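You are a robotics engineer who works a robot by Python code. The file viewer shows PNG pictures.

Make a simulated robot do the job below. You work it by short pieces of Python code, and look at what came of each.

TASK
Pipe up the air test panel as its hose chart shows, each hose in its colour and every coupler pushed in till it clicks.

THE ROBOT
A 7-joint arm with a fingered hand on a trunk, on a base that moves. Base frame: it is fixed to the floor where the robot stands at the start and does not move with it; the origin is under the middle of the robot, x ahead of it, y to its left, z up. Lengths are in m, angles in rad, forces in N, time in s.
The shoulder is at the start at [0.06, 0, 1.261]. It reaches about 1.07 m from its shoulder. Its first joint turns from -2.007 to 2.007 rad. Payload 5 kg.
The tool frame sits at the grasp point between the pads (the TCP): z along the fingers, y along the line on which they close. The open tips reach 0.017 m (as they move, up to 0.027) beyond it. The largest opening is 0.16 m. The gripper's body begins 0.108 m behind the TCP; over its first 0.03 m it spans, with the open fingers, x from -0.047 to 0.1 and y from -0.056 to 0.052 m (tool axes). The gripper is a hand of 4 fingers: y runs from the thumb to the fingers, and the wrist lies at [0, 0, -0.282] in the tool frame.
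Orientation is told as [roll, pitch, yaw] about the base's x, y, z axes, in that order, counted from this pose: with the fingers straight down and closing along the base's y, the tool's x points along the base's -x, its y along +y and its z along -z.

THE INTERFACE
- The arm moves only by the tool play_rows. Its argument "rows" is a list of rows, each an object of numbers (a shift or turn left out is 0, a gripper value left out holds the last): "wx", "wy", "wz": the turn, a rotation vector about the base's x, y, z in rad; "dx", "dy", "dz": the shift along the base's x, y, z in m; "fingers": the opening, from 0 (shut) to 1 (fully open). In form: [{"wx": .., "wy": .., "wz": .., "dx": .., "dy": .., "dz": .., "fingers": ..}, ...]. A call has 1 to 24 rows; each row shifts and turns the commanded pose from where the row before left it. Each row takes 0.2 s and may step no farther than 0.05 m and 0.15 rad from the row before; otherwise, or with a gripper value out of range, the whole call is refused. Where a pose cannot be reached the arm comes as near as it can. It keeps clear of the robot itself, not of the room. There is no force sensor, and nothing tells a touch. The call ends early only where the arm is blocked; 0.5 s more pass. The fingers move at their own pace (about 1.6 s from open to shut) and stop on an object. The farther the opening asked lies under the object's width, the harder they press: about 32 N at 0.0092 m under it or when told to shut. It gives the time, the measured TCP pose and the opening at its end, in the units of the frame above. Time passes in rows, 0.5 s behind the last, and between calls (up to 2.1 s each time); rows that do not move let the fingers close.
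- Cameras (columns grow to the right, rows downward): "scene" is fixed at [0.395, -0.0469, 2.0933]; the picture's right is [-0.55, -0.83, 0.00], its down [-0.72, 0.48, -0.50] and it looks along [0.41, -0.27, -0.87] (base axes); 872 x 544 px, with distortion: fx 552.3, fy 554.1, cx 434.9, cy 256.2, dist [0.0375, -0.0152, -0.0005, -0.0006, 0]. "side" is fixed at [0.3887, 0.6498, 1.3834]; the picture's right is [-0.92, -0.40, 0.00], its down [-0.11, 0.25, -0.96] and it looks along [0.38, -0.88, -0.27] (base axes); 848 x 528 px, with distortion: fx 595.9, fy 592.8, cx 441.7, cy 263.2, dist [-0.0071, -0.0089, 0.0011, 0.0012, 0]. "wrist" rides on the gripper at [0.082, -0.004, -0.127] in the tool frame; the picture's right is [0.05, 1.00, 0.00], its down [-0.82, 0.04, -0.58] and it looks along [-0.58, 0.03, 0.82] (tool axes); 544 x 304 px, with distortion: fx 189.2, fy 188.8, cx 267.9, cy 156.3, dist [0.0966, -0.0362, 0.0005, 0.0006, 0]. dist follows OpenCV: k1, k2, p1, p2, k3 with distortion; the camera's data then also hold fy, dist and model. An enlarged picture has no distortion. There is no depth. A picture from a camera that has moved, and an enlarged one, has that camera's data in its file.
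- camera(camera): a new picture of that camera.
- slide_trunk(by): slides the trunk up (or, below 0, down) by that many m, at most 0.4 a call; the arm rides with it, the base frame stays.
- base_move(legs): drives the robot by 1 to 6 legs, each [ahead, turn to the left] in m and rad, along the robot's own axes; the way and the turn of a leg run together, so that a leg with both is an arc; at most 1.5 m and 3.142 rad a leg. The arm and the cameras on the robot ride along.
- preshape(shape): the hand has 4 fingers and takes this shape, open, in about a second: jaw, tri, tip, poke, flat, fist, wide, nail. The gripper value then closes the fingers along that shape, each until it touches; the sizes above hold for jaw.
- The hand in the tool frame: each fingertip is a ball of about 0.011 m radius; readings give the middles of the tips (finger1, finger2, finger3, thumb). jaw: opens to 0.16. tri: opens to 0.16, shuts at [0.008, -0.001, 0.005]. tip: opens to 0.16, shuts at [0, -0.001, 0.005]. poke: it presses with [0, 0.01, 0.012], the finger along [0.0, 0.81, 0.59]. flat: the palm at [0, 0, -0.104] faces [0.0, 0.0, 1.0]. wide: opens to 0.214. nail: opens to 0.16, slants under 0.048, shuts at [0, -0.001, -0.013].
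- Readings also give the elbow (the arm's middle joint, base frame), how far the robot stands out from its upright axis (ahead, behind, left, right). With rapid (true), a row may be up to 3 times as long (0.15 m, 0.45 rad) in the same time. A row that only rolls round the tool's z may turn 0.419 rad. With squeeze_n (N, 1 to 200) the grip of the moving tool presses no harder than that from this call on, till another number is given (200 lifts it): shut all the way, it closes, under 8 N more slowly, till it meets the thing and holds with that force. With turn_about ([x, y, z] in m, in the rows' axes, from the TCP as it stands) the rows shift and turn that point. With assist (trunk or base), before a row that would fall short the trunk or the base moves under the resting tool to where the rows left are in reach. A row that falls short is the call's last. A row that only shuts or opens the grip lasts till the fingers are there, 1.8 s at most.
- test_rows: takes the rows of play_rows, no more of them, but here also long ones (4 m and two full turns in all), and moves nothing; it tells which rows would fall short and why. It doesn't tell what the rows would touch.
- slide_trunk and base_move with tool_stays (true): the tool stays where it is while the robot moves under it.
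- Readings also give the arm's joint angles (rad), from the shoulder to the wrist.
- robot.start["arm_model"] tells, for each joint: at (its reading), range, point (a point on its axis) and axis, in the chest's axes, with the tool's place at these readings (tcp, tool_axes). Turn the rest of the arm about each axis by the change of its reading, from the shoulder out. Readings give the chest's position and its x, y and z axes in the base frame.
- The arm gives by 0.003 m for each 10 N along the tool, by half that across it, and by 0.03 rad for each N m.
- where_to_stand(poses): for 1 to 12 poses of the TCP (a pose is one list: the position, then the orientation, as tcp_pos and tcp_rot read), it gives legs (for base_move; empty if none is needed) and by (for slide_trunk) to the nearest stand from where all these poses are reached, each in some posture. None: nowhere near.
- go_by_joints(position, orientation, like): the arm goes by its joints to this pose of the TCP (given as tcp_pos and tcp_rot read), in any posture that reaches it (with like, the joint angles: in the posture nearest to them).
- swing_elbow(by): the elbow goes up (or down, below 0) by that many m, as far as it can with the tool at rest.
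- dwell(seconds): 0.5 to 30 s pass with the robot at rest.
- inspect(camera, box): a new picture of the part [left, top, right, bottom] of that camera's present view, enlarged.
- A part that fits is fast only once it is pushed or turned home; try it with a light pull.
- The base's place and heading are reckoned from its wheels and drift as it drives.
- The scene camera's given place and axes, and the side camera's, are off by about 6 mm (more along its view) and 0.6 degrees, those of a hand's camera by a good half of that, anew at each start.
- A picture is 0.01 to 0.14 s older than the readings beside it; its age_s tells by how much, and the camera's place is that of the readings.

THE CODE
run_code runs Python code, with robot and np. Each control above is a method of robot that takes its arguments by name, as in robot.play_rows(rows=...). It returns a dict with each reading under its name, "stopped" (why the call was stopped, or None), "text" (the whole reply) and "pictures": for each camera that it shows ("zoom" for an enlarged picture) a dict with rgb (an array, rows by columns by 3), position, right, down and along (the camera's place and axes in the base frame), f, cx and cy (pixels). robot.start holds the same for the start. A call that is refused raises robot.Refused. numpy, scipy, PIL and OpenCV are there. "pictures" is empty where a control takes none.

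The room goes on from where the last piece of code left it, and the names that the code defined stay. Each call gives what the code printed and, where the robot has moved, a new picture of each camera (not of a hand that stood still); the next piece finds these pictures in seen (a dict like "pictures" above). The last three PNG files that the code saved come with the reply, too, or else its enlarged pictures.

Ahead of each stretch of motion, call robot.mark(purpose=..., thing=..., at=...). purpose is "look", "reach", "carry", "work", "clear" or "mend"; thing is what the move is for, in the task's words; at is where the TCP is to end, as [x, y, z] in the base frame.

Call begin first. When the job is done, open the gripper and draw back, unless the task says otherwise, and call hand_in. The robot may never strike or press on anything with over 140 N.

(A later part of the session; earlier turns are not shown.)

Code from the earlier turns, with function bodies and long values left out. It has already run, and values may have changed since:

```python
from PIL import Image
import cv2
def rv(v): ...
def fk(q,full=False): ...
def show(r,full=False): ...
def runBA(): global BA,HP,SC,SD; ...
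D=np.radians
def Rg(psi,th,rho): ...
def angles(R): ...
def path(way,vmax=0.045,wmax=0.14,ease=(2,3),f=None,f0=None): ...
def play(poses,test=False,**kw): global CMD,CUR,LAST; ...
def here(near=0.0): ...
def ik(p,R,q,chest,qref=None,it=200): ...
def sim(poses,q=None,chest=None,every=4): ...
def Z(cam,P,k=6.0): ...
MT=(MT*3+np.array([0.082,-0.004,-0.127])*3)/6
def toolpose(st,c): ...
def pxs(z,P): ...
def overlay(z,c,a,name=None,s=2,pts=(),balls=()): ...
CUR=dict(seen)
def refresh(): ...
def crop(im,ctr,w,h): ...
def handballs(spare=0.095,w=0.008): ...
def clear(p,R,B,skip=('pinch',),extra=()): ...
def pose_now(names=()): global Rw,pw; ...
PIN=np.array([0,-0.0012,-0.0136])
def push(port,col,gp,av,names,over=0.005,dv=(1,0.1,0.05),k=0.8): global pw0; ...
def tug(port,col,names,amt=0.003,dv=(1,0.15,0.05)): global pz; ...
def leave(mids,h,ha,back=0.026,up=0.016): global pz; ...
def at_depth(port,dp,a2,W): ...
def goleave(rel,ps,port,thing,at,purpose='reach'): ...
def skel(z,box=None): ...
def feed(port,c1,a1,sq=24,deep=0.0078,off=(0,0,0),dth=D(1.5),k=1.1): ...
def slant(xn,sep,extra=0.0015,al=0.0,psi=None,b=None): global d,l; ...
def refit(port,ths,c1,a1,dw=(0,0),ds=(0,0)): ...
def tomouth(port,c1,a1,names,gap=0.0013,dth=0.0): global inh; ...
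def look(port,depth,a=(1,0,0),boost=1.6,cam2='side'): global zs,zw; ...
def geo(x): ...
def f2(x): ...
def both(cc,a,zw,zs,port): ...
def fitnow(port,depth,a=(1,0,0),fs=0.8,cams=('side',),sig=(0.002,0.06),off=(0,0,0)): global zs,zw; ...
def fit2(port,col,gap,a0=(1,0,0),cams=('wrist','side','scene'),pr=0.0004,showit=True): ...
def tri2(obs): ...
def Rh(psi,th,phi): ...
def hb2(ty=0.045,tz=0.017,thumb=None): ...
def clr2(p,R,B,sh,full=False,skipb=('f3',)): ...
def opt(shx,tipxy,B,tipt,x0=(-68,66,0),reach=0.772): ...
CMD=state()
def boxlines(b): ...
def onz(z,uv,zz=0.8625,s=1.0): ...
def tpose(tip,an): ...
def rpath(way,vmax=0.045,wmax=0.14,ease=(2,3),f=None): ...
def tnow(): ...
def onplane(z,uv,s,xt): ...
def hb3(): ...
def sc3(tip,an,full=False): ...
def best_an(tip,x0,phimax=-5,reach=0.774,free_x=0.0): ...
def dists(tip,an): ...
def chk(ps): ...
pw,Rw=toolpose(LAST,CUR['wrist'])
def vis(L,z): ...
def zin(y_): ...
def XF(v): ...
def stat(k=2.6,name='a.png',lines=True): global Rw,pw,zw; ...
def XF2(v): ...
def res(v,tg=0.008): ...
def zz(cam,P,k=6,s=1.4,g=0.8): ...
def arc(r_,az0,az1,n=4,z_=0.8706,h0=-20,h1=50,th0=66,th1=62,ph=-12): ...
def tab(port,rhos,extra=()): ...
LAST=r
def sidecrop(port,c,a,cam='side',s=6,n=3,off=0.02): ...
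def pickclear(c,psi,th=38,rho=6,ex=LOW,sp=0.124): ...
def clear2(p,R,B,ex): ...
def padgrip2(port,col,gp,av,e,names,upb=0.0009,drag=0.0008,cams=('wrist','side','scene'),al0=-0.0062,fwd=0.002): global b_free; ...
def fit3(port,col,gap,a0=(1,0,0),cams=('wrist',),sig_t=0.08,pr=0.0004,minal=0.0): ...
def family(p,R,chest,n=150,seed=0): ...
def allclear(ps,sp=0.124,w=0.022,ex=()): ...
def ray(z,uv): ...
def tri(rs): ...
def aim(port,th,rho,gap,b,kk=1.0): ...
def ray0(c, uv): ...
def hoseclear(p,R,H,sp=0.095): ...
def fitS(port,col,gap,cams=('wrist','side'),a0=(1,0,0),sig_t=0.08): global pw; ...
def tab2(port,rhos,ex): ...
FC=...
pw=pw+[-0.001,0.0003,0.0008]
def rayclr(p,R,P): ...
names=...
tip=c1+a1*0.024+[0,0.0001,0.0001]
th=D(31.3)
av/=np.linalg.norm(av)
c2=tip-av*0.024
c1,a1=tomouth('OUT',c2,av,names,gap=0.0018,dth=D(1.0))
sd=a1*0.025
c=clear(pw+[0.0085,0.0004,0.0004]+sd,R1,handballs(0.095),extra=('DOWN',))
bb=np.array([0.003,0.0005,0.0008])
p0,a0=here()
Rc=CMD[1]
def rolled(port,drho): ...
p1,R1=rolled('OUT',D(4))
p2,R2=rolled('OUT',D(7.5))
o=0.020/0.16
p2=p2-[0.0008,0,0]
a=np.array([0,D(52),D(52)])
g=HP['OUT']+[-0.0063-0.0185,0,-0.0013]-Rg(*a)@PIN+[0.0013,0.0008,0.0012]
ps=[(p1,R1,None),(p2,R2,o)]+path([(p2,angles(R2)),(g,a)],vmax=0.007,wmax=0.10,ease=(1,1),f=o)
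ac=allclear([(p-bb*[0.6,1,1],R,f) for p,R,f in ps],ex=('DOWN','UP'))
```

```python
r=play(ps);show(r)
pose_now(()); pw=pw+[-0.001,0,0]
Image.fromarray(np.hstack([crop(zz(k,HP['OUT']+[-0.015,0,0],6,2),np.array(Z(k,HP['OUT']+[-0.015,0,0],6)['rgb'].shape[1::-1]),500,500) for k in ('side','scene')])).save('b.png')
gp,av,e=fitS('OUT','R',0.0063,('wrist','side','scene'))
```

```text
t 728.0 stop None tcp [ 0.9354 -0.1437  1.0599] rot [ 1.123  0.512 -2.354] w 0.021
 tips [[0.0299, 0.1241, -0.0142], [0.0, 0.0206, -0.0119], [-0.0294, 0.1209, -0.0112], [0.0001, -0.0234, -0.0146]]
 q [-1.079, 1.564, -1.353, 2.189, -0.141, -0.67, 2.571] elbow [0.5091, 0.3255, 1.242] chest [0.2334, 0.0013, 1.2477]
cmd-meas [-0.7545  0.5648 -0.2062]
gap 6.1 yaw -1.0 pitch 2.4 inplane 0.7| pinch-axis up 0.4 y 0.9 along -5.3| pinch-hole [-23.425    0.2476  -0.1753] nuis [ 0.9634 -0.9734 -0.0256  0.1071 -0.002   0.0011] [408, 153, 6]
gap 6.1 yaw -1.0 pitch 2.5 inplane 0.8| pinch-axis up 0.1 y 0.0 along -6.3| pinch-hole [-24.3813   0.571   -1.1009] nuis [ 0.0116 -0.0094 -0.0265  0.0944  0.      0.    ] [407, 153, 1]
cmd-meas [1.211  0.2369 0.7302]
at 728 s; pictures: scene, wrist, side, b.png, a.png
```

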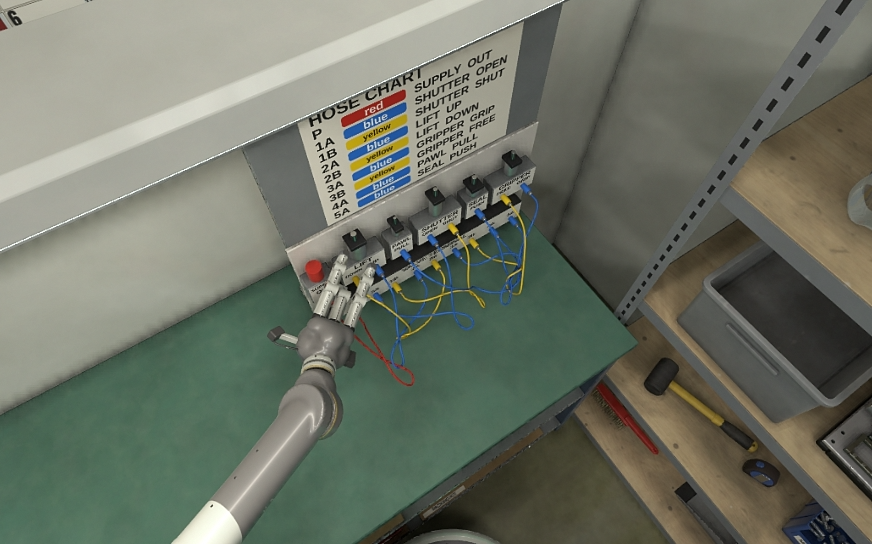

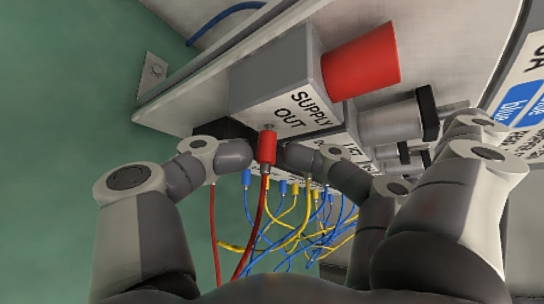

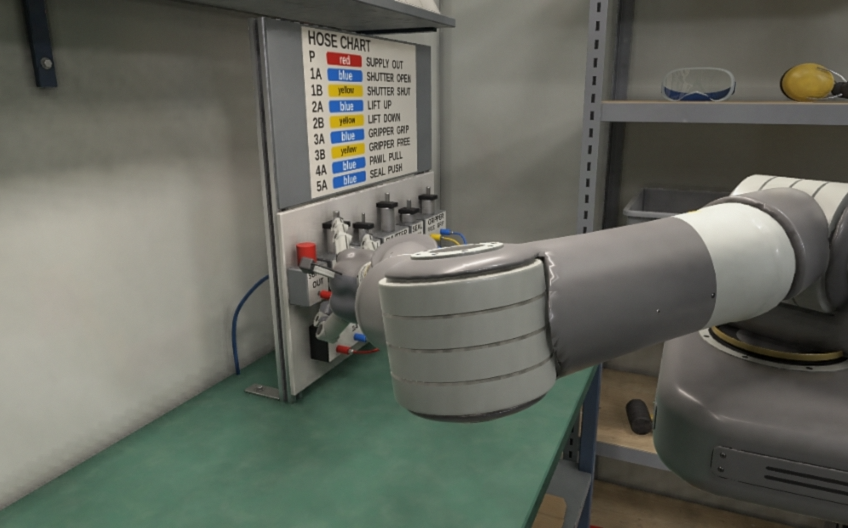

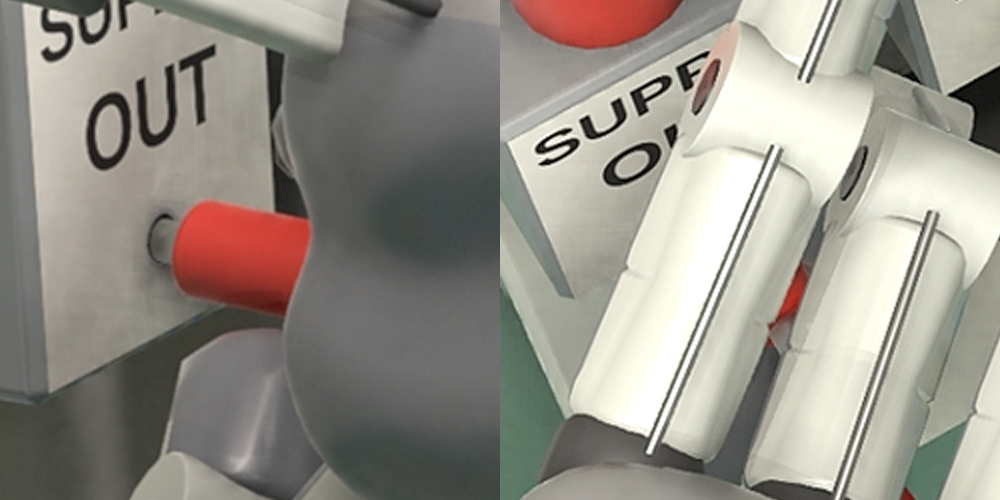

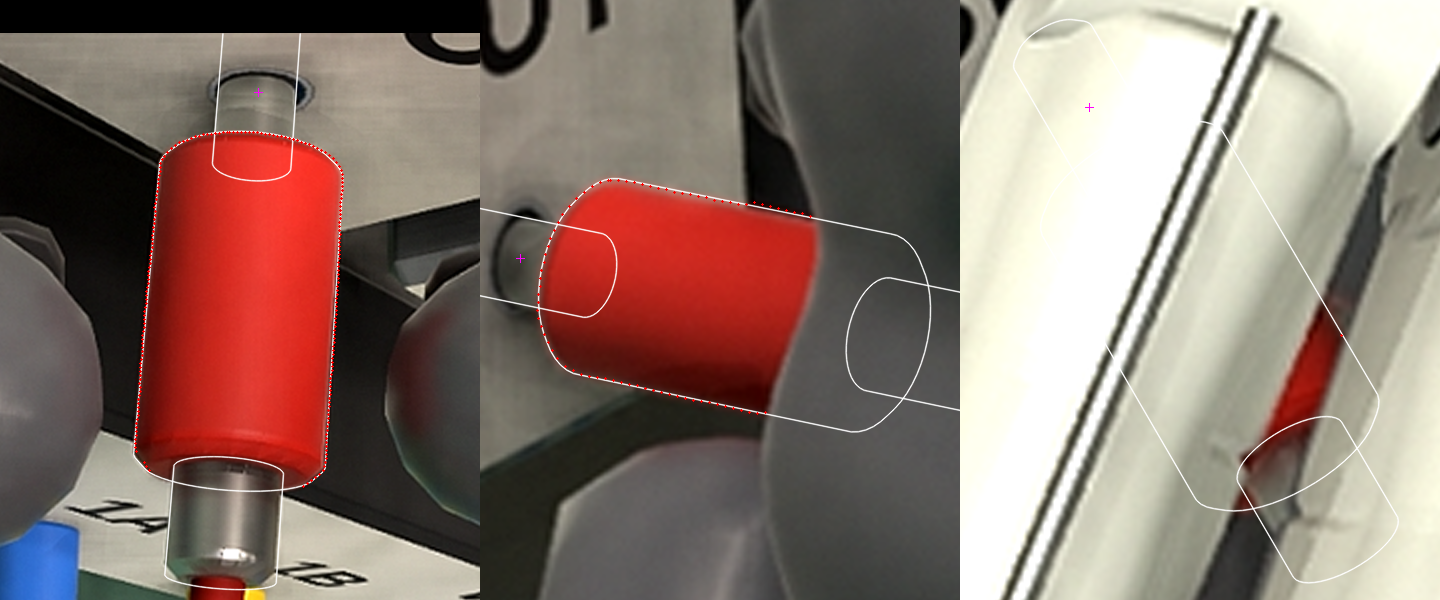

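```python
def tipsview(port):
    z=Z('side',HP[port]+[-0.02,0,0],6);s=3;im=cv2.resize(z['rgb'],None,fx=s,fy=s,interpolation=cv2.INTER_CUBIC)
    T=np.array(LAST['fingertips'])
    for t,r in((T[1],0.011),(T[3],0.012)):
        P=pw+Rw@t;u=pxs(z,P)[0];k=z['f']/((P-z['position'])@z['along'])
        cv2.circle(im,(int((u[0]+.5)*s),int((u[1]+.5)*s)),int(r*k*s),(255,255,0),1)
    Image.fromarray(crop(im,pxs(z,HP[port]+[-0.02,0,0])[0]*s,700,700)).save('a.png')
tipsview('OUT')
```

```text
at 728 s; pictures: a.png
```

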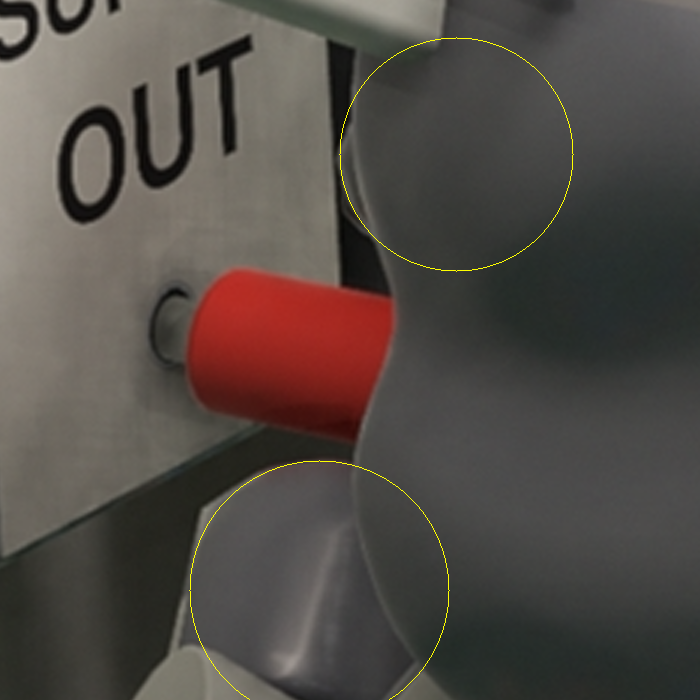

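```python
def fit_port(port,col,gap,cams=None):
    global pw
    pw=pw+[-0.0015,0,0]
    return fitS(port,col,gap,cams or FC)
FC=('wrist','side');names=()
gp,av,e=padgrip2('OUT','R',gp,av,e,names,upb=0.0005,drag=0.0005,cams=FC)
```

```text
t 729.5 stop None tcp [ 0.9364 -0.1451  1.0603] rot [ 1.123  0.512 -2.354] w 0.0084
 tips [[0.0307, 0.1089, -0.0005], [0.0003, 0.0136, -0.0128], [-0.0305, 0.1094, -0.0023], [0.0001, -0.0153, -0.0149]]
 q [-1.075, 1.564, -1.353, 2.187, -0.141, -0.672, 2.571] elbow [0.5108, 0.3211, 1.241] chest [0.233, 0.0014, 1.2476]
cmd-meas [0.8452 1.7351 0.9896]
gap 6.0 yaw 2.4 pitch 0.1 inplane 2.0| pinch-axis up 0.1 y 0.6 along -5.8| pinch-hole [-23.7738  -1.4619   0.4756] nuis [ 1.1094 -0.1856  0.0096 -0.0337] [200, 95]
gap 6.0 yaw 2.2 pitch 0.0 inplane 1.7| pinch-axis up -0.1 y -0.5 along -6.0| pinch-hole [-23.9802  -0.8592  -0.4514] nuis [ 0.0318 -0.0074  0.0099 -0.0472] [198, 96]
cmd-meas [2.5596 1.1157 1.9436]
at 729 s; pictures: scene, wrist, side, a.png
```

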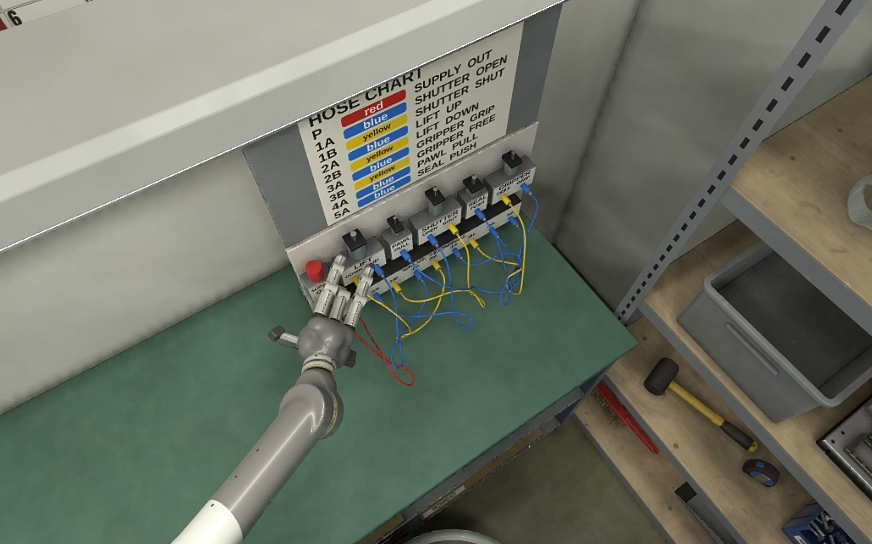

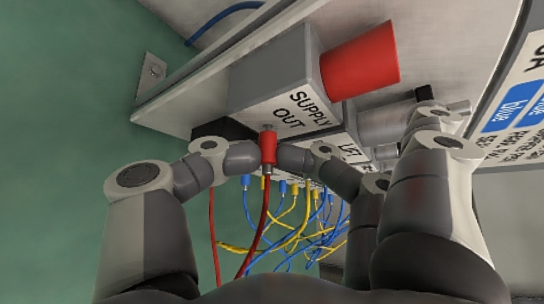

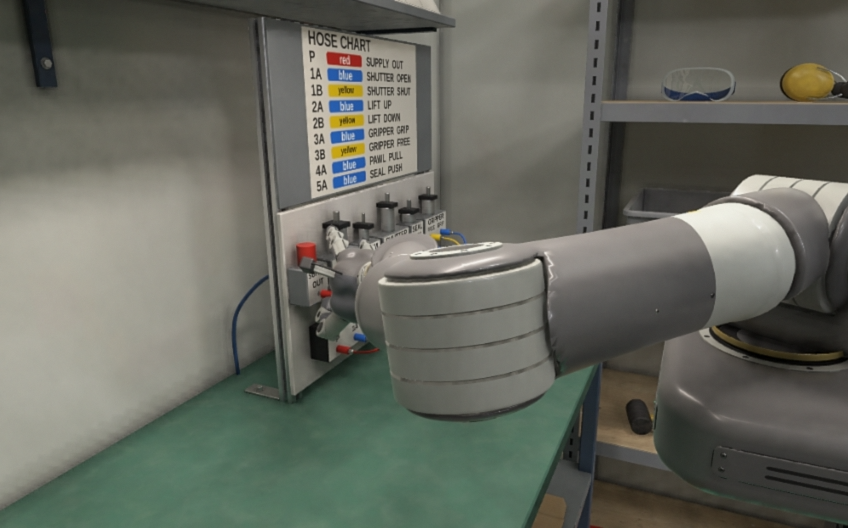

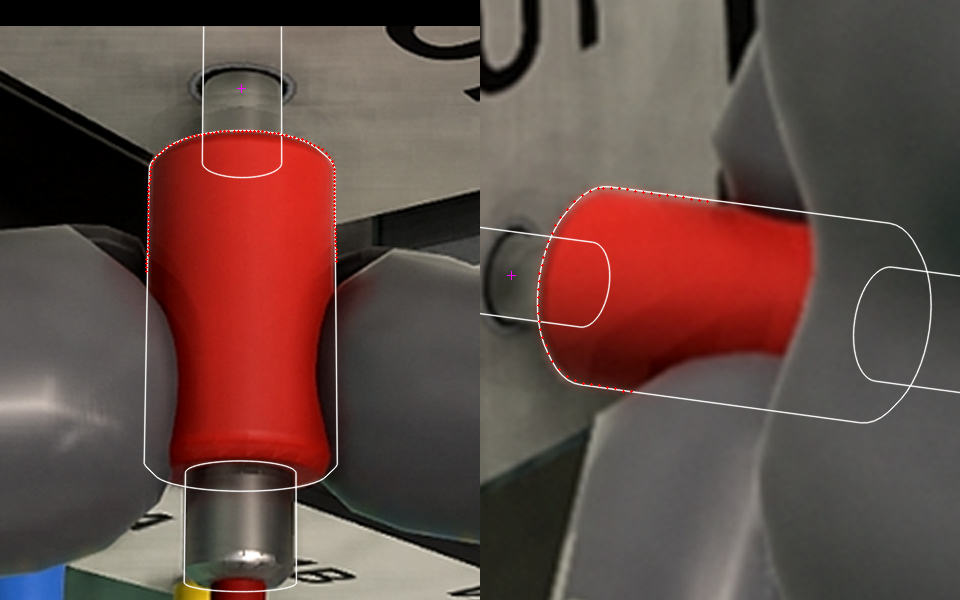

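```python
gp,av,e=push('OUT','R',gp,av,names,over=0.008,dv=(1,0.08,0.02),k=0.6)
```

```text
t 730.6 stop None tcp [ 0.9434 -0.1436  1.0606] rot [ 1.123  0.507 -2.358] w 0.0085
 tips [[0.0304, 0.1012, 0.0022], [0.0003, 0.0136, -0.0128], [-0.0296, 0.1062, 0.0002], [0.0001, -0.0152, -0.0162]]
 q [-1.061, 1.553, -1.351, 2.159, -0.159, -0.648, 2.56] elbow [0.5158, 0.3221, 1.2467] chest [0.2309, -0.0003, 1.247]
cmd-meas [7.0102 1.585  0.8645]
hand moved [8.5772 1.2055 1.3448]
gap -0.7 yaw 1.3 pitch -1.0 inplane 0.4| pinch-axis up 1.4 y -0.1 along -6.1| pinch-hole [-17.3806   0.6983   1.171 ] nuis [ 0.3397 -0.3519  0.0308 -0.2115] [196, 89]
gap -0.7 yaw 1.0 pitch -1.0 inplane 0.1| pinch-axis up 1.2 y -0.3 along -6.4| pinch-hole [-17.7269   0.8103   0.8442] nuis [ 0.0285 -0.0209  0.0298 -0.2168] [196, 91]
cmd-meas [8.8773 1.4615 1.2174]
at 731 s; pictures: scene, wrist, side, a.png
```

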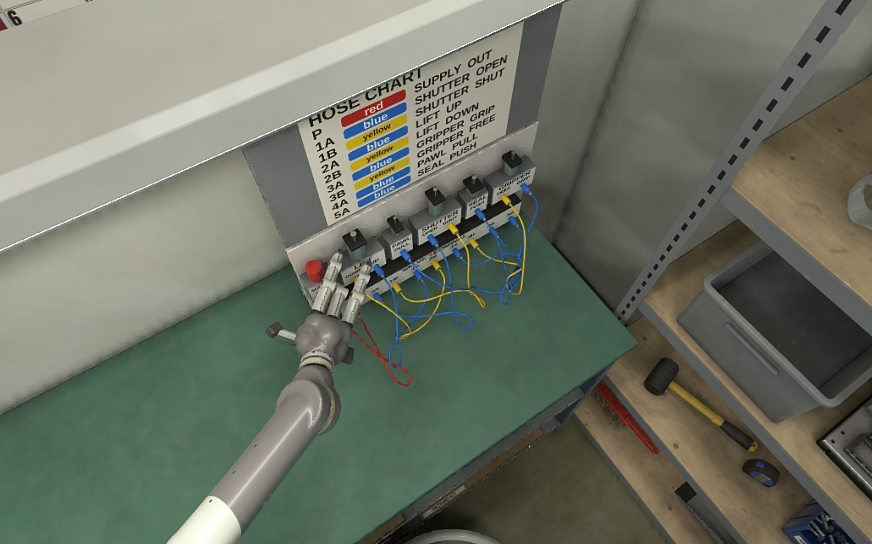

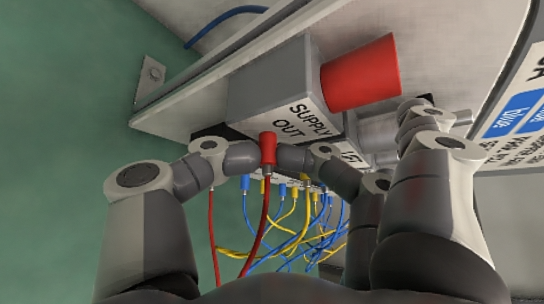

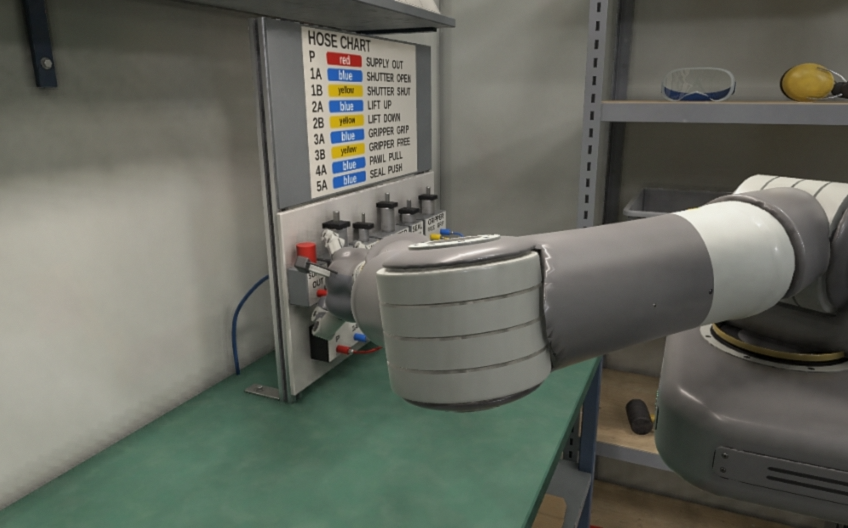

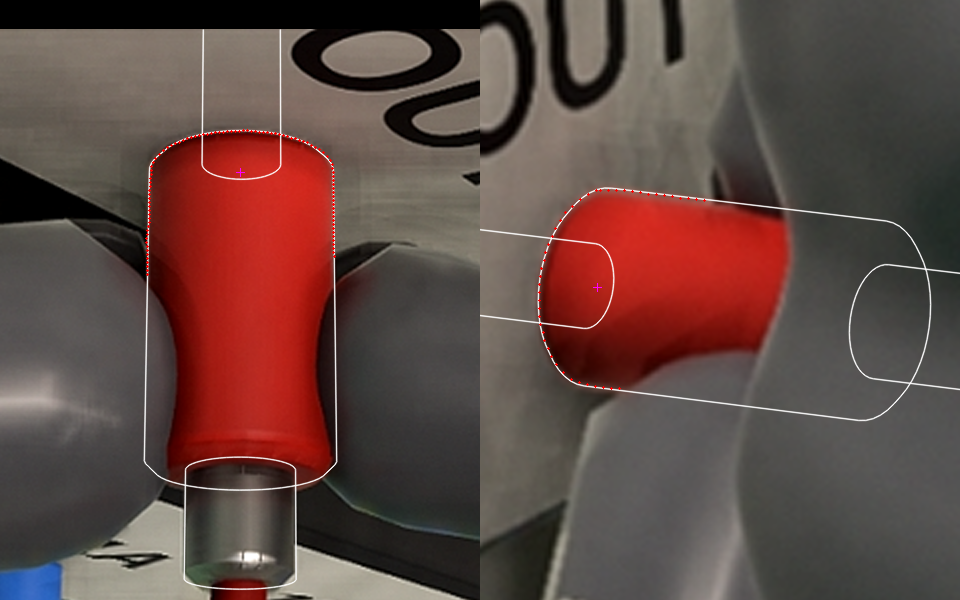

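```python
gp,av,e=tug('OUT','R',names)
PORTS=['P','1A','1B','2A','2B','3A','3B','4A','5A','OUT','DOWN','UP','PULL','OPEN','SHUT','PUSH','FREE','GRIP']
chest=np.array(LAST['chest position'])
def hidden(p,R,q):
    el=fk(q,True)[2][3]+chest;wr=p-0.282*R[:,2];sh=chest+[0.06,0,0]
    B=[(sh+(el-sh)*t,0.085) for t in np.linspace(0,1,10)]+[(el+(wr-el)*t,0.075) for t in np.linspace(0,1,10)]+[(wr+(p-wr)*t,0.058) for t in np.linspace(0,.55,5)]
    B+=[(p+R@np.array([x,y,z]),0.025) for x in(-0.03,0.03) for y,z in((0.06,-0.08),(0.1,-0.045),(0.125,-0.01))]+[(p+R@np.array([0,y,z]),0.025) for y,z in((-0.06,-0.08),(-0.095,-0.045),(-0.095,0))]+[(p+R@MT,0.02)]
    C=np.array([b[0] for b in B]);r=np.array([b[1] for b in B]);out={}
    for k in('side','scene'):
        o=CUR[k]['position'];out[k]=[]
        for n in PORTS:
            P=HP[n]+[-0.01,0,0];v=(o-P)/np.linalg.norm(o-P);w=C-P
            if (np.linalg.norm(w-(w@v)[:,None]*v,axis=1)<r+0.005).any(): out[k].append(n)
    return out
for P,A in (([0.76,-0.06,1.15],[0,25,20]),([0.72,-0.03,1.17],[0,15,12]),([0.70,-0.08,1.17],[0,10,8]),([0.68,-0.04,1.15],[15,5,5]),([0.74,0.0,1.2],[0,20,15])):
    rel,ps=leave([([0.865,-0.095,1.10],[0,43,42])],np.array(P),D(np.array(A,float)))
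    q=np.array(LAST['joint angles']);qm=0
    for p,R,f in ps: q,er=ik(p,R,q,chest);qm=max(qm,q[3])
    print(P,A,len(ps),np.round(q,2),round(qm,2),round(er,4),hidden(p,R,q))
```

```text
t 731.5 stop None tcp [ 0.941  -0.1425  1.06  ] rot [ 1.122  0.51  -2.352] w 0.0068
 tips [[0.0302, 0.1005, 0.0034], [0.0005, 0.0139, -0.0124], [-0.0296, 0.1062, 0.0002], [0.0006, -0.0165, -0.0155]]
 q [-1.068, 1.55, -1.349, 2.175, -0.14, -0.661, 2.552] elbow [0.5142, 0.3225, 1.2454] chest [0.2354, 0.0002, 1.2471]
cmd-meas [-4.2246 -0.2656  0.4459]
gap -0.7 yaw 0.9 pitch -0.4 inplane 0.4| pinch-axis up 1.3 y -0.6 along -7.1| pinch-hole [-18.4247   1.0649   0.5091] nuis [ 0.3917 -0.0028  0.0403 -0.1976] [213, 99]
gap -0.7 yaw 0.7 pitch -0.5 inplane 0.3| pinch-axis up 1.2 y -1.0 along -7.1| pinch-hole [-18.438    1.2933   0.1912] nuis [ 0.0044 -0.0247  0.0404 -0.2068] [213, 99]
cmd-meas [-2.6875 -0.4904  0.7711]
[0.76, -0.06, 1.15] [0, 25, 20] 9 [-1.24 -0.02 -1.15  2.35 -0.98  0.6   2.09] 2.36 0.0 {'side': ['1B', '2A', 'UP', 'PULL', 'OPEN', 'SHUT', 'PUSH', 'FREE', 'GRIP'], 'scene': []}
[0.72, -0.03, 1.17] [0, 15, 12] 10 [-1.2  -0.15 -1.06  2.27 -0.78  0.9   1.79] 2.34 0.0 {'side': ['2A', '2B', 'UP', 'PULL', 'OPEN', 'SHUT', 'PUSH'], 'scene': []}
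[0.7, -0.08, 1.17] [0, 10, 8] 11 [-1.02 -0.15 -1.07  2.25 -0.62  0.95  1.48] 2.35 0.0 {'side': ['3A', '3B', '4A', 'OPEN', 'SHUT', 'PUSH', 'FREE', 'GRIP'], 'scene': []}
[0.68, -0.04, 1.15] [15, 5, 5] 12 [-1.08 -0.13 -1.09  2.27 -0.49  0.97  1.18] 2.36 0.0 {'side': ['3A', '3B', '4A', '5A', 'PUSH', 'FREE', 'GRIP'], 'scene': []}
[0.74, 0.0, 1.2] [0, 20, 15] 10 [-1.41 -0.23 -1.11  2.24 -1.02  1.01  2.  ] 2.34 0.0 {'side': ['DOWN', 'UP', 'PULL'], 'scene': []}
at 731 s; pictures: scene, wrist, side, a.png
```

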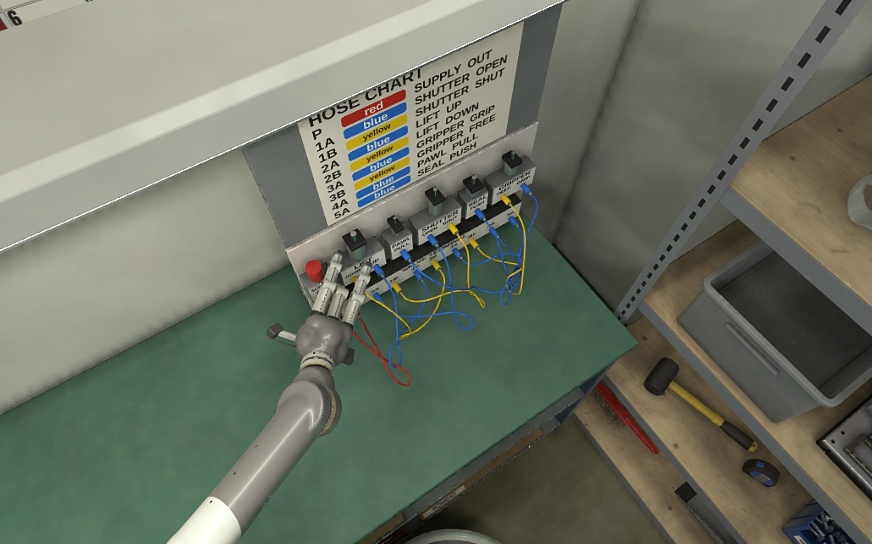

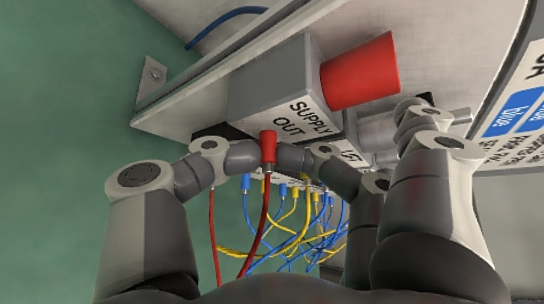

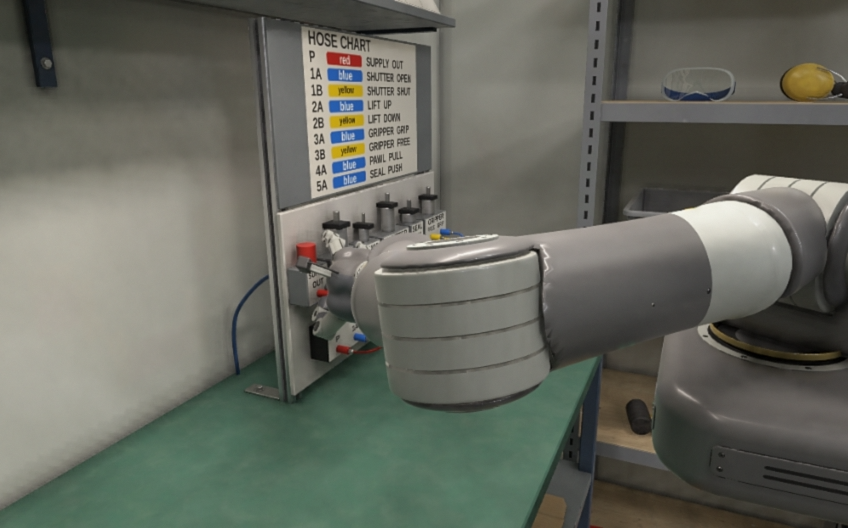

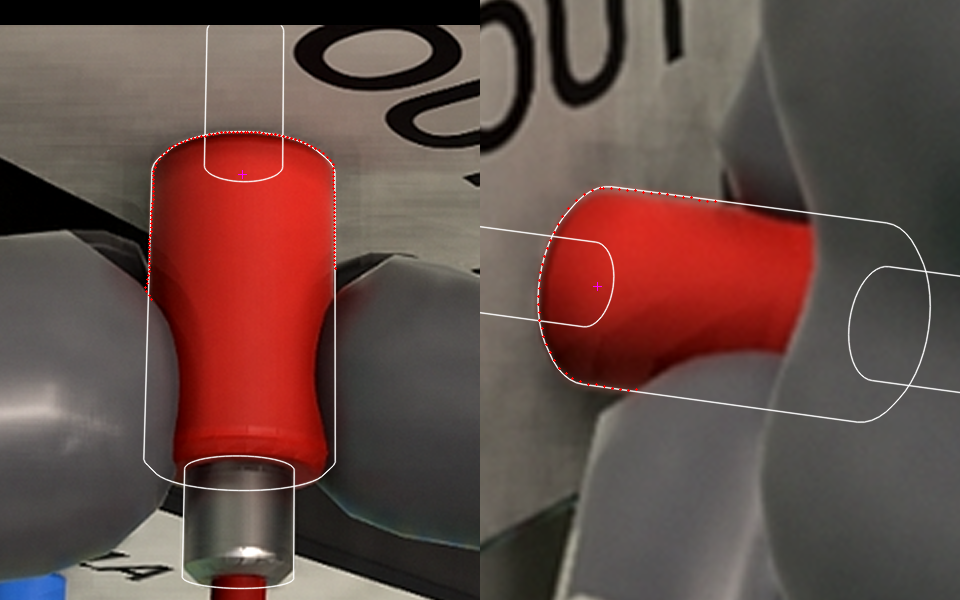

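```python
for P,A in (([0.77,-0.05,1.14],[20,28,22]),([0.76,-0.03,1.15],[30,25,20]),([0.76,0.02,1.16],[30,25,20]),([0.78,0.05,1.17],[25,30,25]),([0.78,0.08,1.2],[30,28,22])):
    rel,ps=leave([([0.865,-0.095,1.10],[3,44,43])],np.array(P),D(np.array(A,float)))
    q=np.array(LAST['joint angles']);qm=0;q6=-9
    for p,R,f in ps: q,er=ik(p,R,q,chest);qm=max(qm,q[3]);q6=max(q6,q[5])
    print(P,A,len(ps),np.round(q,2),round(qm,2),round(q6,2),round(er,4),hidden(p,R,q),min(allclear(ps[1:],ex=('OUT','DOWN','UP'))))
```

```text
[0.77, -0.05, 1.14] [20, 28, 22] 8 [-1.47  0.66 -1.75  2.44 -1.57 -0.64  3.  ] 2.45 -0.18 0.0464 {'side': ['1A', '1B', '2A', '2B', '3A', 'OPEN', 'SHUT', 'PUSH', 'FREE', 'GRIP'], 'scene': ['P']} (26, 'OUT')
[0.76, -0.03, 1.15] [30, 25, 20] 9 [-1.48  0.71 -1.82  2.42 -1.57 -0.87  3.  ] 2.45 -0.2 0.0399 {'side': ['1B', '2A', '2B', '3A', '3B', 'OPEN', 'SHUT', 'PUSH', 'FREE', 'GRIP'], 'scene': ['P', 'OUT']} (25, 'OUT')
[0.76, 0.02, 1.16] [30, 25, 20] 9 [-1.45 -0.31 -1.21  2.41 -1.19  0.6   1.84] 2.44 0.6 0.0001 {'side': ['1A', '1B', '2A', '2B', '3A', 'PULL', 'OPEN', 'SHUT', 'PUSH', 'FREE', 'GRIP'], 'scene': []} (26, 'OUT')
[0.78, 0.05, 1.17] [25, 30, 25] 9 [-1.95  0.33 -1.83  2.4   0.3   0.24  0.85] 2.43 0.29 0.0021 {'side': ['P', 'DOWN', 'UP', 'PULL', 'SHUT', 'PUSH'], 'scene': []} (24, 'OUT')
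[0.78, 0.08, 1.2] [30, 28, 22] 10 [-1.6  -0.31 -1.17  2.32 -1.26  0.73  1.93] 2.41 0.73 0.0001 {'side': ['OUT', 'DOWN', 'UP'], 'scene': []} (23, 'OUT')
at 731 s; pictures: none, as the robot has not moved
```

```python
rel,ps=leave([],np.array([0.86,-0.095,1.10]),D(np.array([3,44,44.])))
ps=[(p,R,f if i<2 else 1.0) for i,(p,R,f) in enumerate(ps)]
q=sim(ps,every=1);ac=allclear(ps,ex=('OUT','DOWN','UP'));print(ac)
r=play(rel+ps,test=True)
assert 'every row' in r['text'] and min(c[0] for c in ac)>1
robot.mark(purpose='clear',thing='coupler in SUPPLY OUT',at=[0.63,-0.095,1.10])
play(rel);r=play(ps);show(r)
r=robot.base_move(legs=[[-0.23,0.0]]);LAST=r;show(r);print(r['stopped'])
```

```text
0 [-1.11  1.54 -1.35  2.22 -0.14 -0.67  2.55] 0.0 elbow [0.5  0.33 1.25] wrist [ 0.71 -0.    1.17]
1 [-1.17  1.51 -1.36  2.29 -0.16 -0.67  2.55] 0.0 elbow [0.48 0.34 1.26] wrist [0.68 0.01 1.18]
2 [-1.23  1.37 -1.38  2.35 -0.3  -0.62  2.56] 0.0 elbow [0.46 0.35 1.32] wrist [0.67 0.03 1.21]
3 [-1.26  1.25 -1.4   2.37 -0.42 -0.56  2.57] 0.0 elbow [0.45 0.34 1.36] wrist [0.66 0.03 1.23]
4 [-1.27  1.18 -1.41  2.38 -0.49 -0.52  2.57] 0.0 elbow [0.44 0.33 1.39] wrist [0.66 0.04 1.25]
[(5, 'OUT'), (22, 'OUT'), (50, 'OUT'), (68, 'OUT'), (76, 'OUT')]
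every row is in reach
fingertips at the last pose, as now bent (base frame): [[0.886, -0.153, 1.183], [0.852, -0.1, 1.116], [0.843, -0.187, 1.159], [0.849, -0.077, 1.096]]
t 733.8 stop None tcp [ 0.8602 -0.0958  1.1005] rot [ 0.941  0.525 -2.494] w 0.1418
 tips [[0.0301, 0.1242, -0.0142], [-0.0001, 0.0873, 0.006], [-0.0304, 0.1237, -0.0137], [-0.0003, -0.0873, 0.0054]]
 q [-1.26, 1.164, -1.4, 2.375, -0.457, -0.504, 2.513] elbow [0.438, 0.3295, 1.3926] chest [0.2332, 0.0006, 1.2466]
t 735.5 stop None tcp [ 0.6287 -0.0949  1.1015] rot [ 0.942  0.526 -2.489] w 0.1601
 tips [[0.0301, 0.1242, -0.0142], [0.0011, 0.0915, 0.0058], [-0.0304, 0.1237, -0.0137], [0.0004, -0.0927, 0.0036]]
 q [-1.26, 1.164, -1.4, 2.375, -0.456, -0.506, 2.513] elbow [0.2054, 0.3285, 1.3948] chest [0.0004, -0.001, 1.2461]
None
at 735 s; pictures: scene, wrist, side
```

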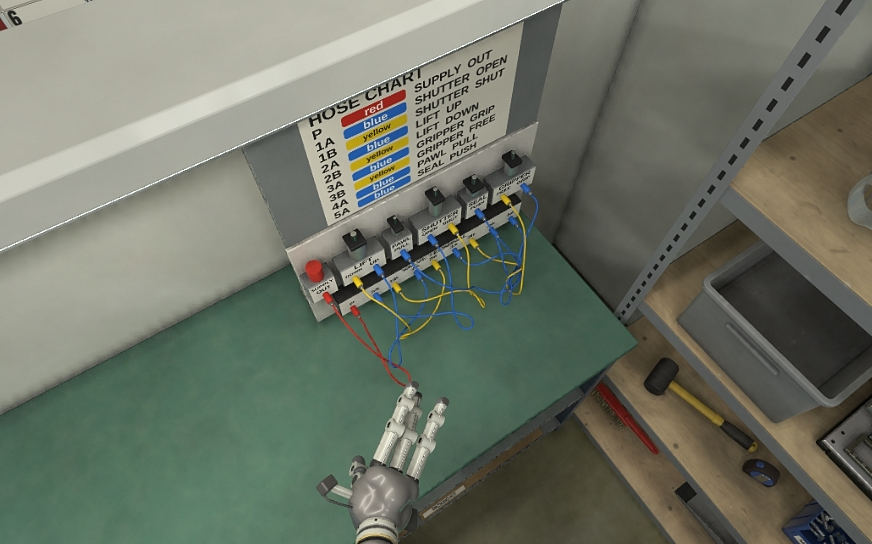

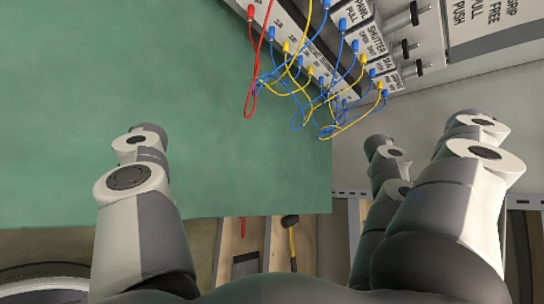

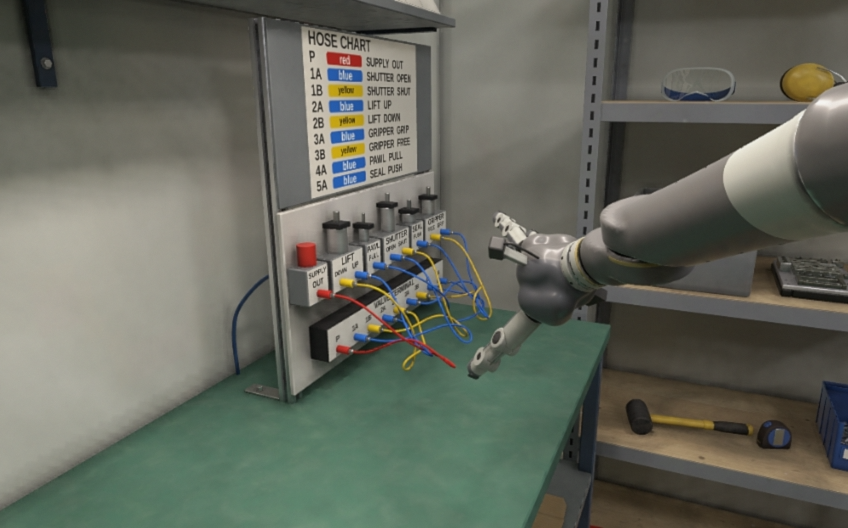

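```python
refresh()
COL={'P':'R','OUT':'R','1A':'B','OPEN':'B','1B':'Y','SHUT':'Y','2A':'B','UP':'B','2B':'Y','DOWN':'Y','3A':'B','GRIP':'B','3B':'Y','FREE':'Y','4A':'B','PULL':'B','5A':'B','PUSH':'B'}
pw,Rw=toolpose(LAST,CUR['wrist'])
tiles={'side':[],'scene':[]}
import io,contextlib
for n in PORTS:
    with contextlib.redirect_stdout(io.StringIO()):
        try: gp_,av_,e_=fit3(n,COL[n],-0.0005,(1,0,0),('side','scene'),sig_t=0.03)
        except Exception as ex: gp_=np.nan;av_=np.array([1,0,0])
    print(n,'gap %.1f'%(gp_*1000),np.round(np.degrees(av_[1:]),1),end=' | ')
    for k in tiles:
        c=HP[n]+[-0.0115,0,0];z=Z(k,c,6);im=cv2.resize(np.clip(z['rgb'].astype(float)*1.25,0,255).astype(np.uint8),None,fx=2,fy=2,interpolation=cv2.INTER_CUBIC)
        t=crop(im,pxs(z,c)[0]*2,230,230).copy();cv2.putText(t,n,(4,20),0,0.7,(255,255,255),2);tiles[k].append(t)
for k,f in(('side','a.png'),('scene','b.png')):
    T=tiles[k];Image.fromarray(np.vstack([np.hstack(T[i:i+6]) for i in(0,6,12)])).save(f)
z=robot.inspect(camera='scene',box=[300,165,570,400])['pictures']['zoom'];Image.fromarray(cv2.resize(z['rgb'],None,fx=1.9,fy=1.9,interpolation=cv2.INTER_CUBIC)).save('c.png')
```

```text
P gap -0.6 [0.5 1. ] | 1A gap -0.5 [0.7 0.7] | 1B gap 0.5 [1.1 0.5] | 2A gap -0.2 [-0.6  0.7] | 2B gap -0.5 [-0.1  2.7] | 3A gap -0.5 [ 0.9 -0.1] | 3B gap -0.3 [0.4 0. ] | 4A gap -0.4 [1.  1.2] | 5A gap -0.2 [-0.3  0.3] | OUT gap -0.6 [ 0.5 -0.6] | DOWN gap -0.4 [1.3 1. ] | UP gap -0.4 [0.7 0.4] | PULL gap -0.4 [ 1.3 -0.1] | OPEN gap -0.5 [0.6 0.5] | SHUT gap -0.1 [-1.1  0.8] | PUSH gap -0.4 [0.4 1.1] | FREE gap -0.2 [0.6 1.4] | GRIP gap -0.4 [0.2 0.9] |
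at 735 s; pictures: a.png, b.png, c.png
```

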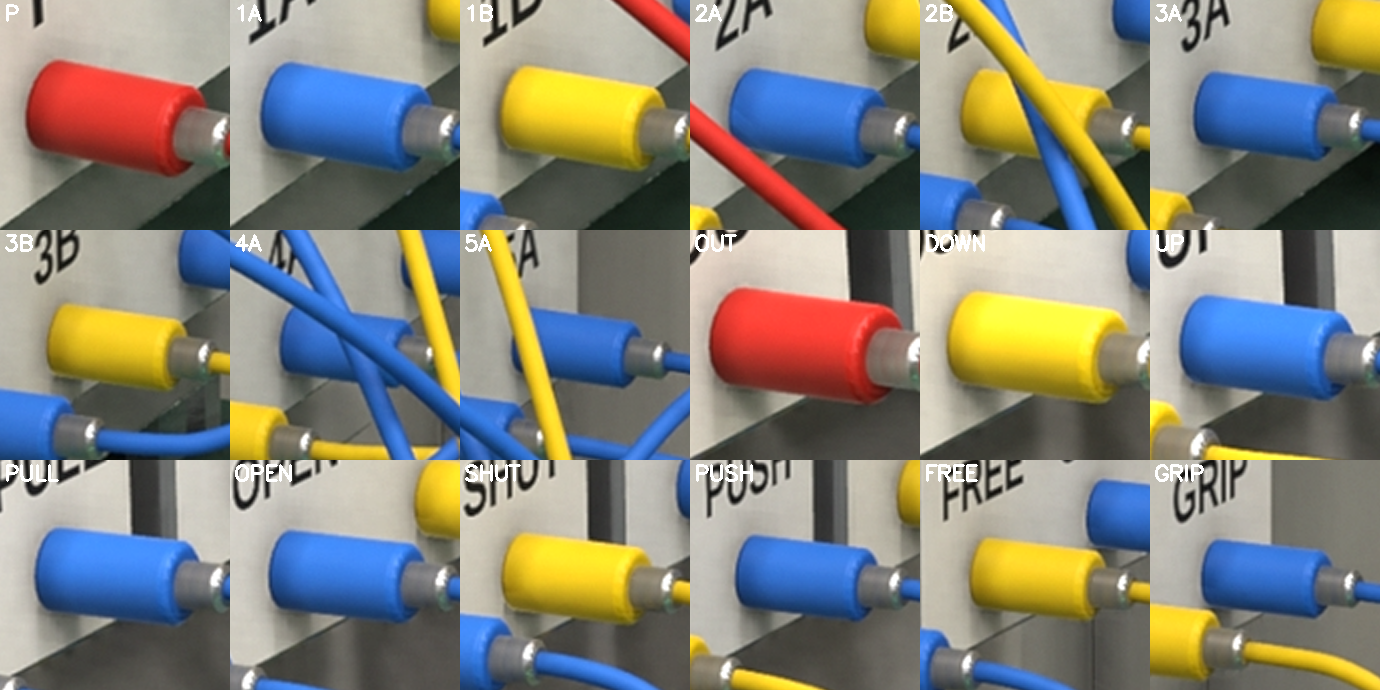

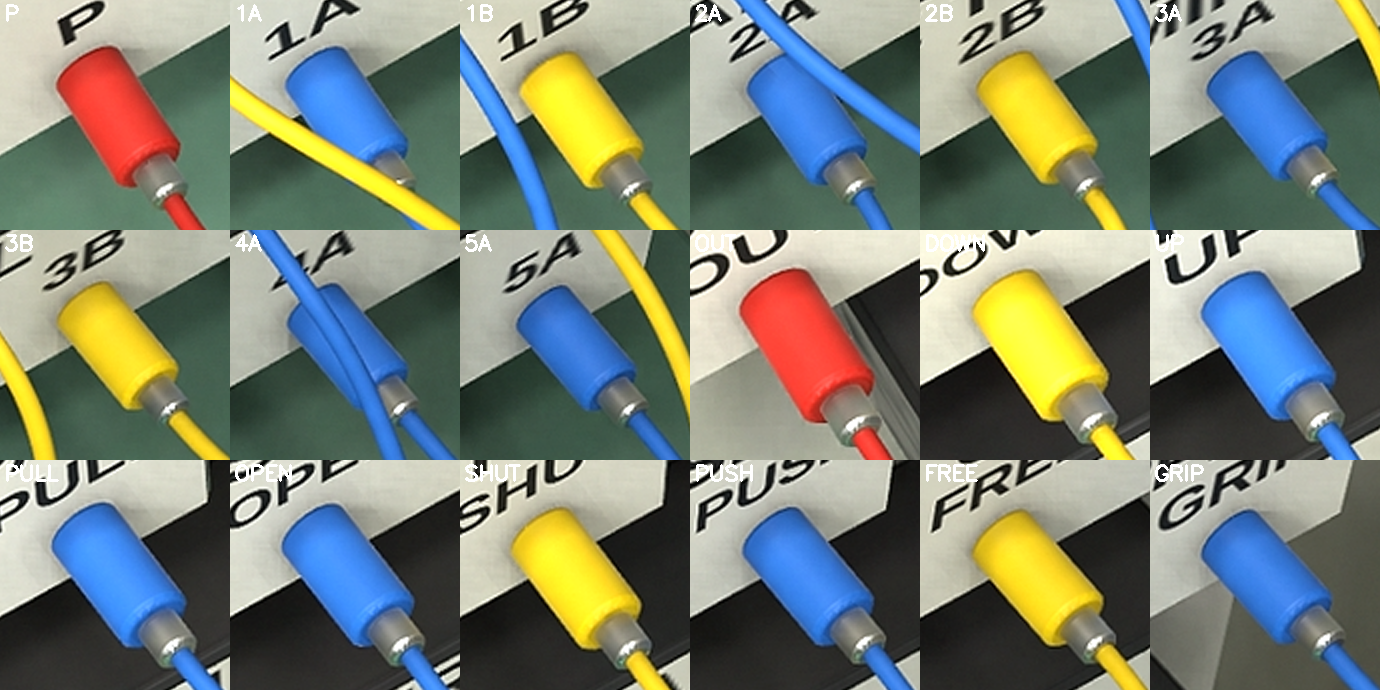

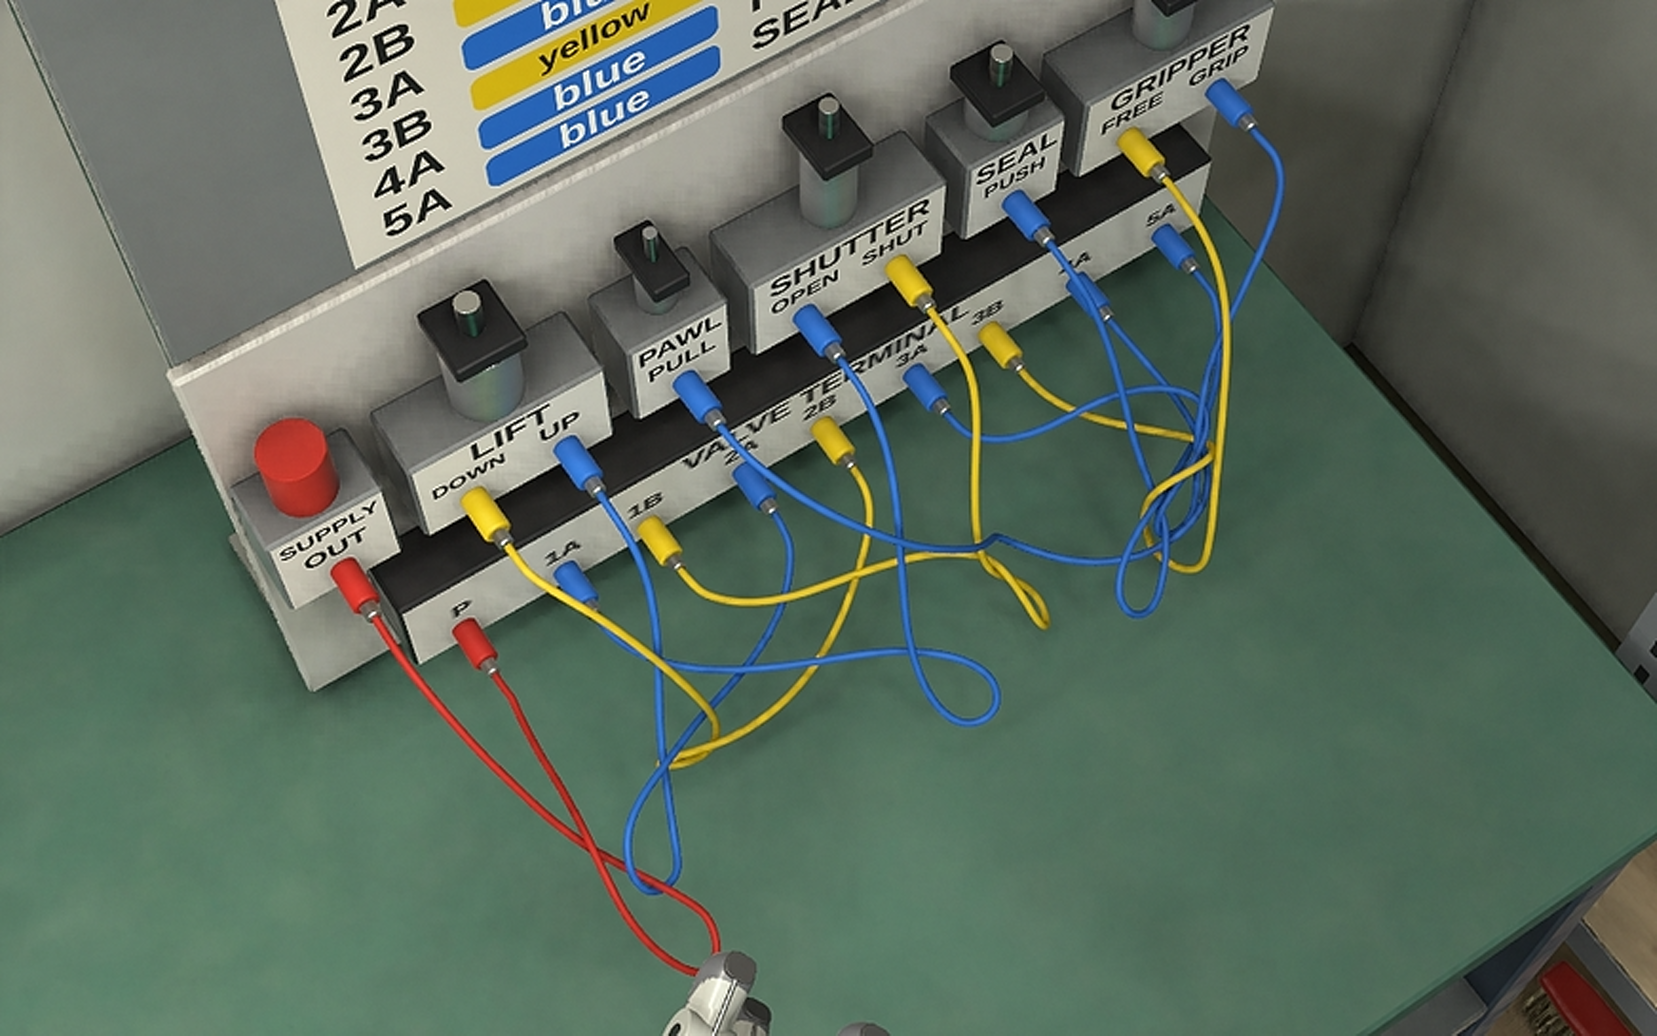

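```python
refresh()
res={}
for n in ('1A','1B','2A','3B','SHUT'):
    for cams in (('side',),('scene',),('side','scene')):
        g_=[]
        for i in range(3):
            with contextlib.redirect_stdout(io.StringIO()):
                try: g_.append(fit3(n,COL[n],0.0,(1,0,0),cams,sig_t=0.02,pr=0.0001)[0]*1000)
                except Exception as ex: g_.append(np.nan)
        print(n,cams,np.round(g_,2))
rows=[]
for k in ('side','scene'):
    row=[]
    for n in ('1A','1B','2B','3B'):
        c=HP[n]+[-0.0115,0,0];zs_=[Z(k,c,6) for i in range(4)];z=dict(zs_[0])
        z['rgb']=np.clip(np.mean([q['rgb'].astype(float) for q in zs_],0)*1.2,0,255).astype(np.uint8)
        im=overlay(z,c,np.array([1.,0,0]),None,3);t=crop(im,pxs(z,c)[0]*3,360,360).copy();cv2.putText(t,n,(4,22),0,0.8,(255,255,255),2);row.append(t)
    rows.append(np.hstack(row))
Image.fromarray(np.vstack(rows)).save('a.png')
print(LAST['chest position'],LAST['tcp_pos'],LAST['time'])
```

```text
1A ('side',) [-0.43 -0.43 -0.43]
1A ('scene',) [-0.48 -0.49 -0.48]
1A ('side', 'scene') [-0.53 -0.54 -0.53]
1B ('side',) [0.67 0.67 0.66]
1B ('scene',) [0.65 0.67 0.64]
1B ('side', 'scene') [0.53 0.52 0.53]
2A ('side',) [-0.3  -0.31 -0.29]
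2A ('scene',) [-0.13 -0.13 -0.13]
2A ('side', 'scene') [-0.24 -0.25 -0.25]
3B ('side',) [-0.27 -0.25 -0.25]
3B ('scene',) [-0.32 -0.32 -0.32]
3B ('side', 'scene') [-0.34 -0.34 -0.34]
SHUT ('side',) [-0.21 -0.22 -0.21]
SHUT ('scene',) [-0.17 -0.15 -0.15]
SHUT ('side', 'scene') [-0.12 -0.12 -0.12]
[0.0004, -0.001, 1.2461] [0.6287, -0.0949, 1.1015] 735.5
at 735 s; pictures: a.png
```

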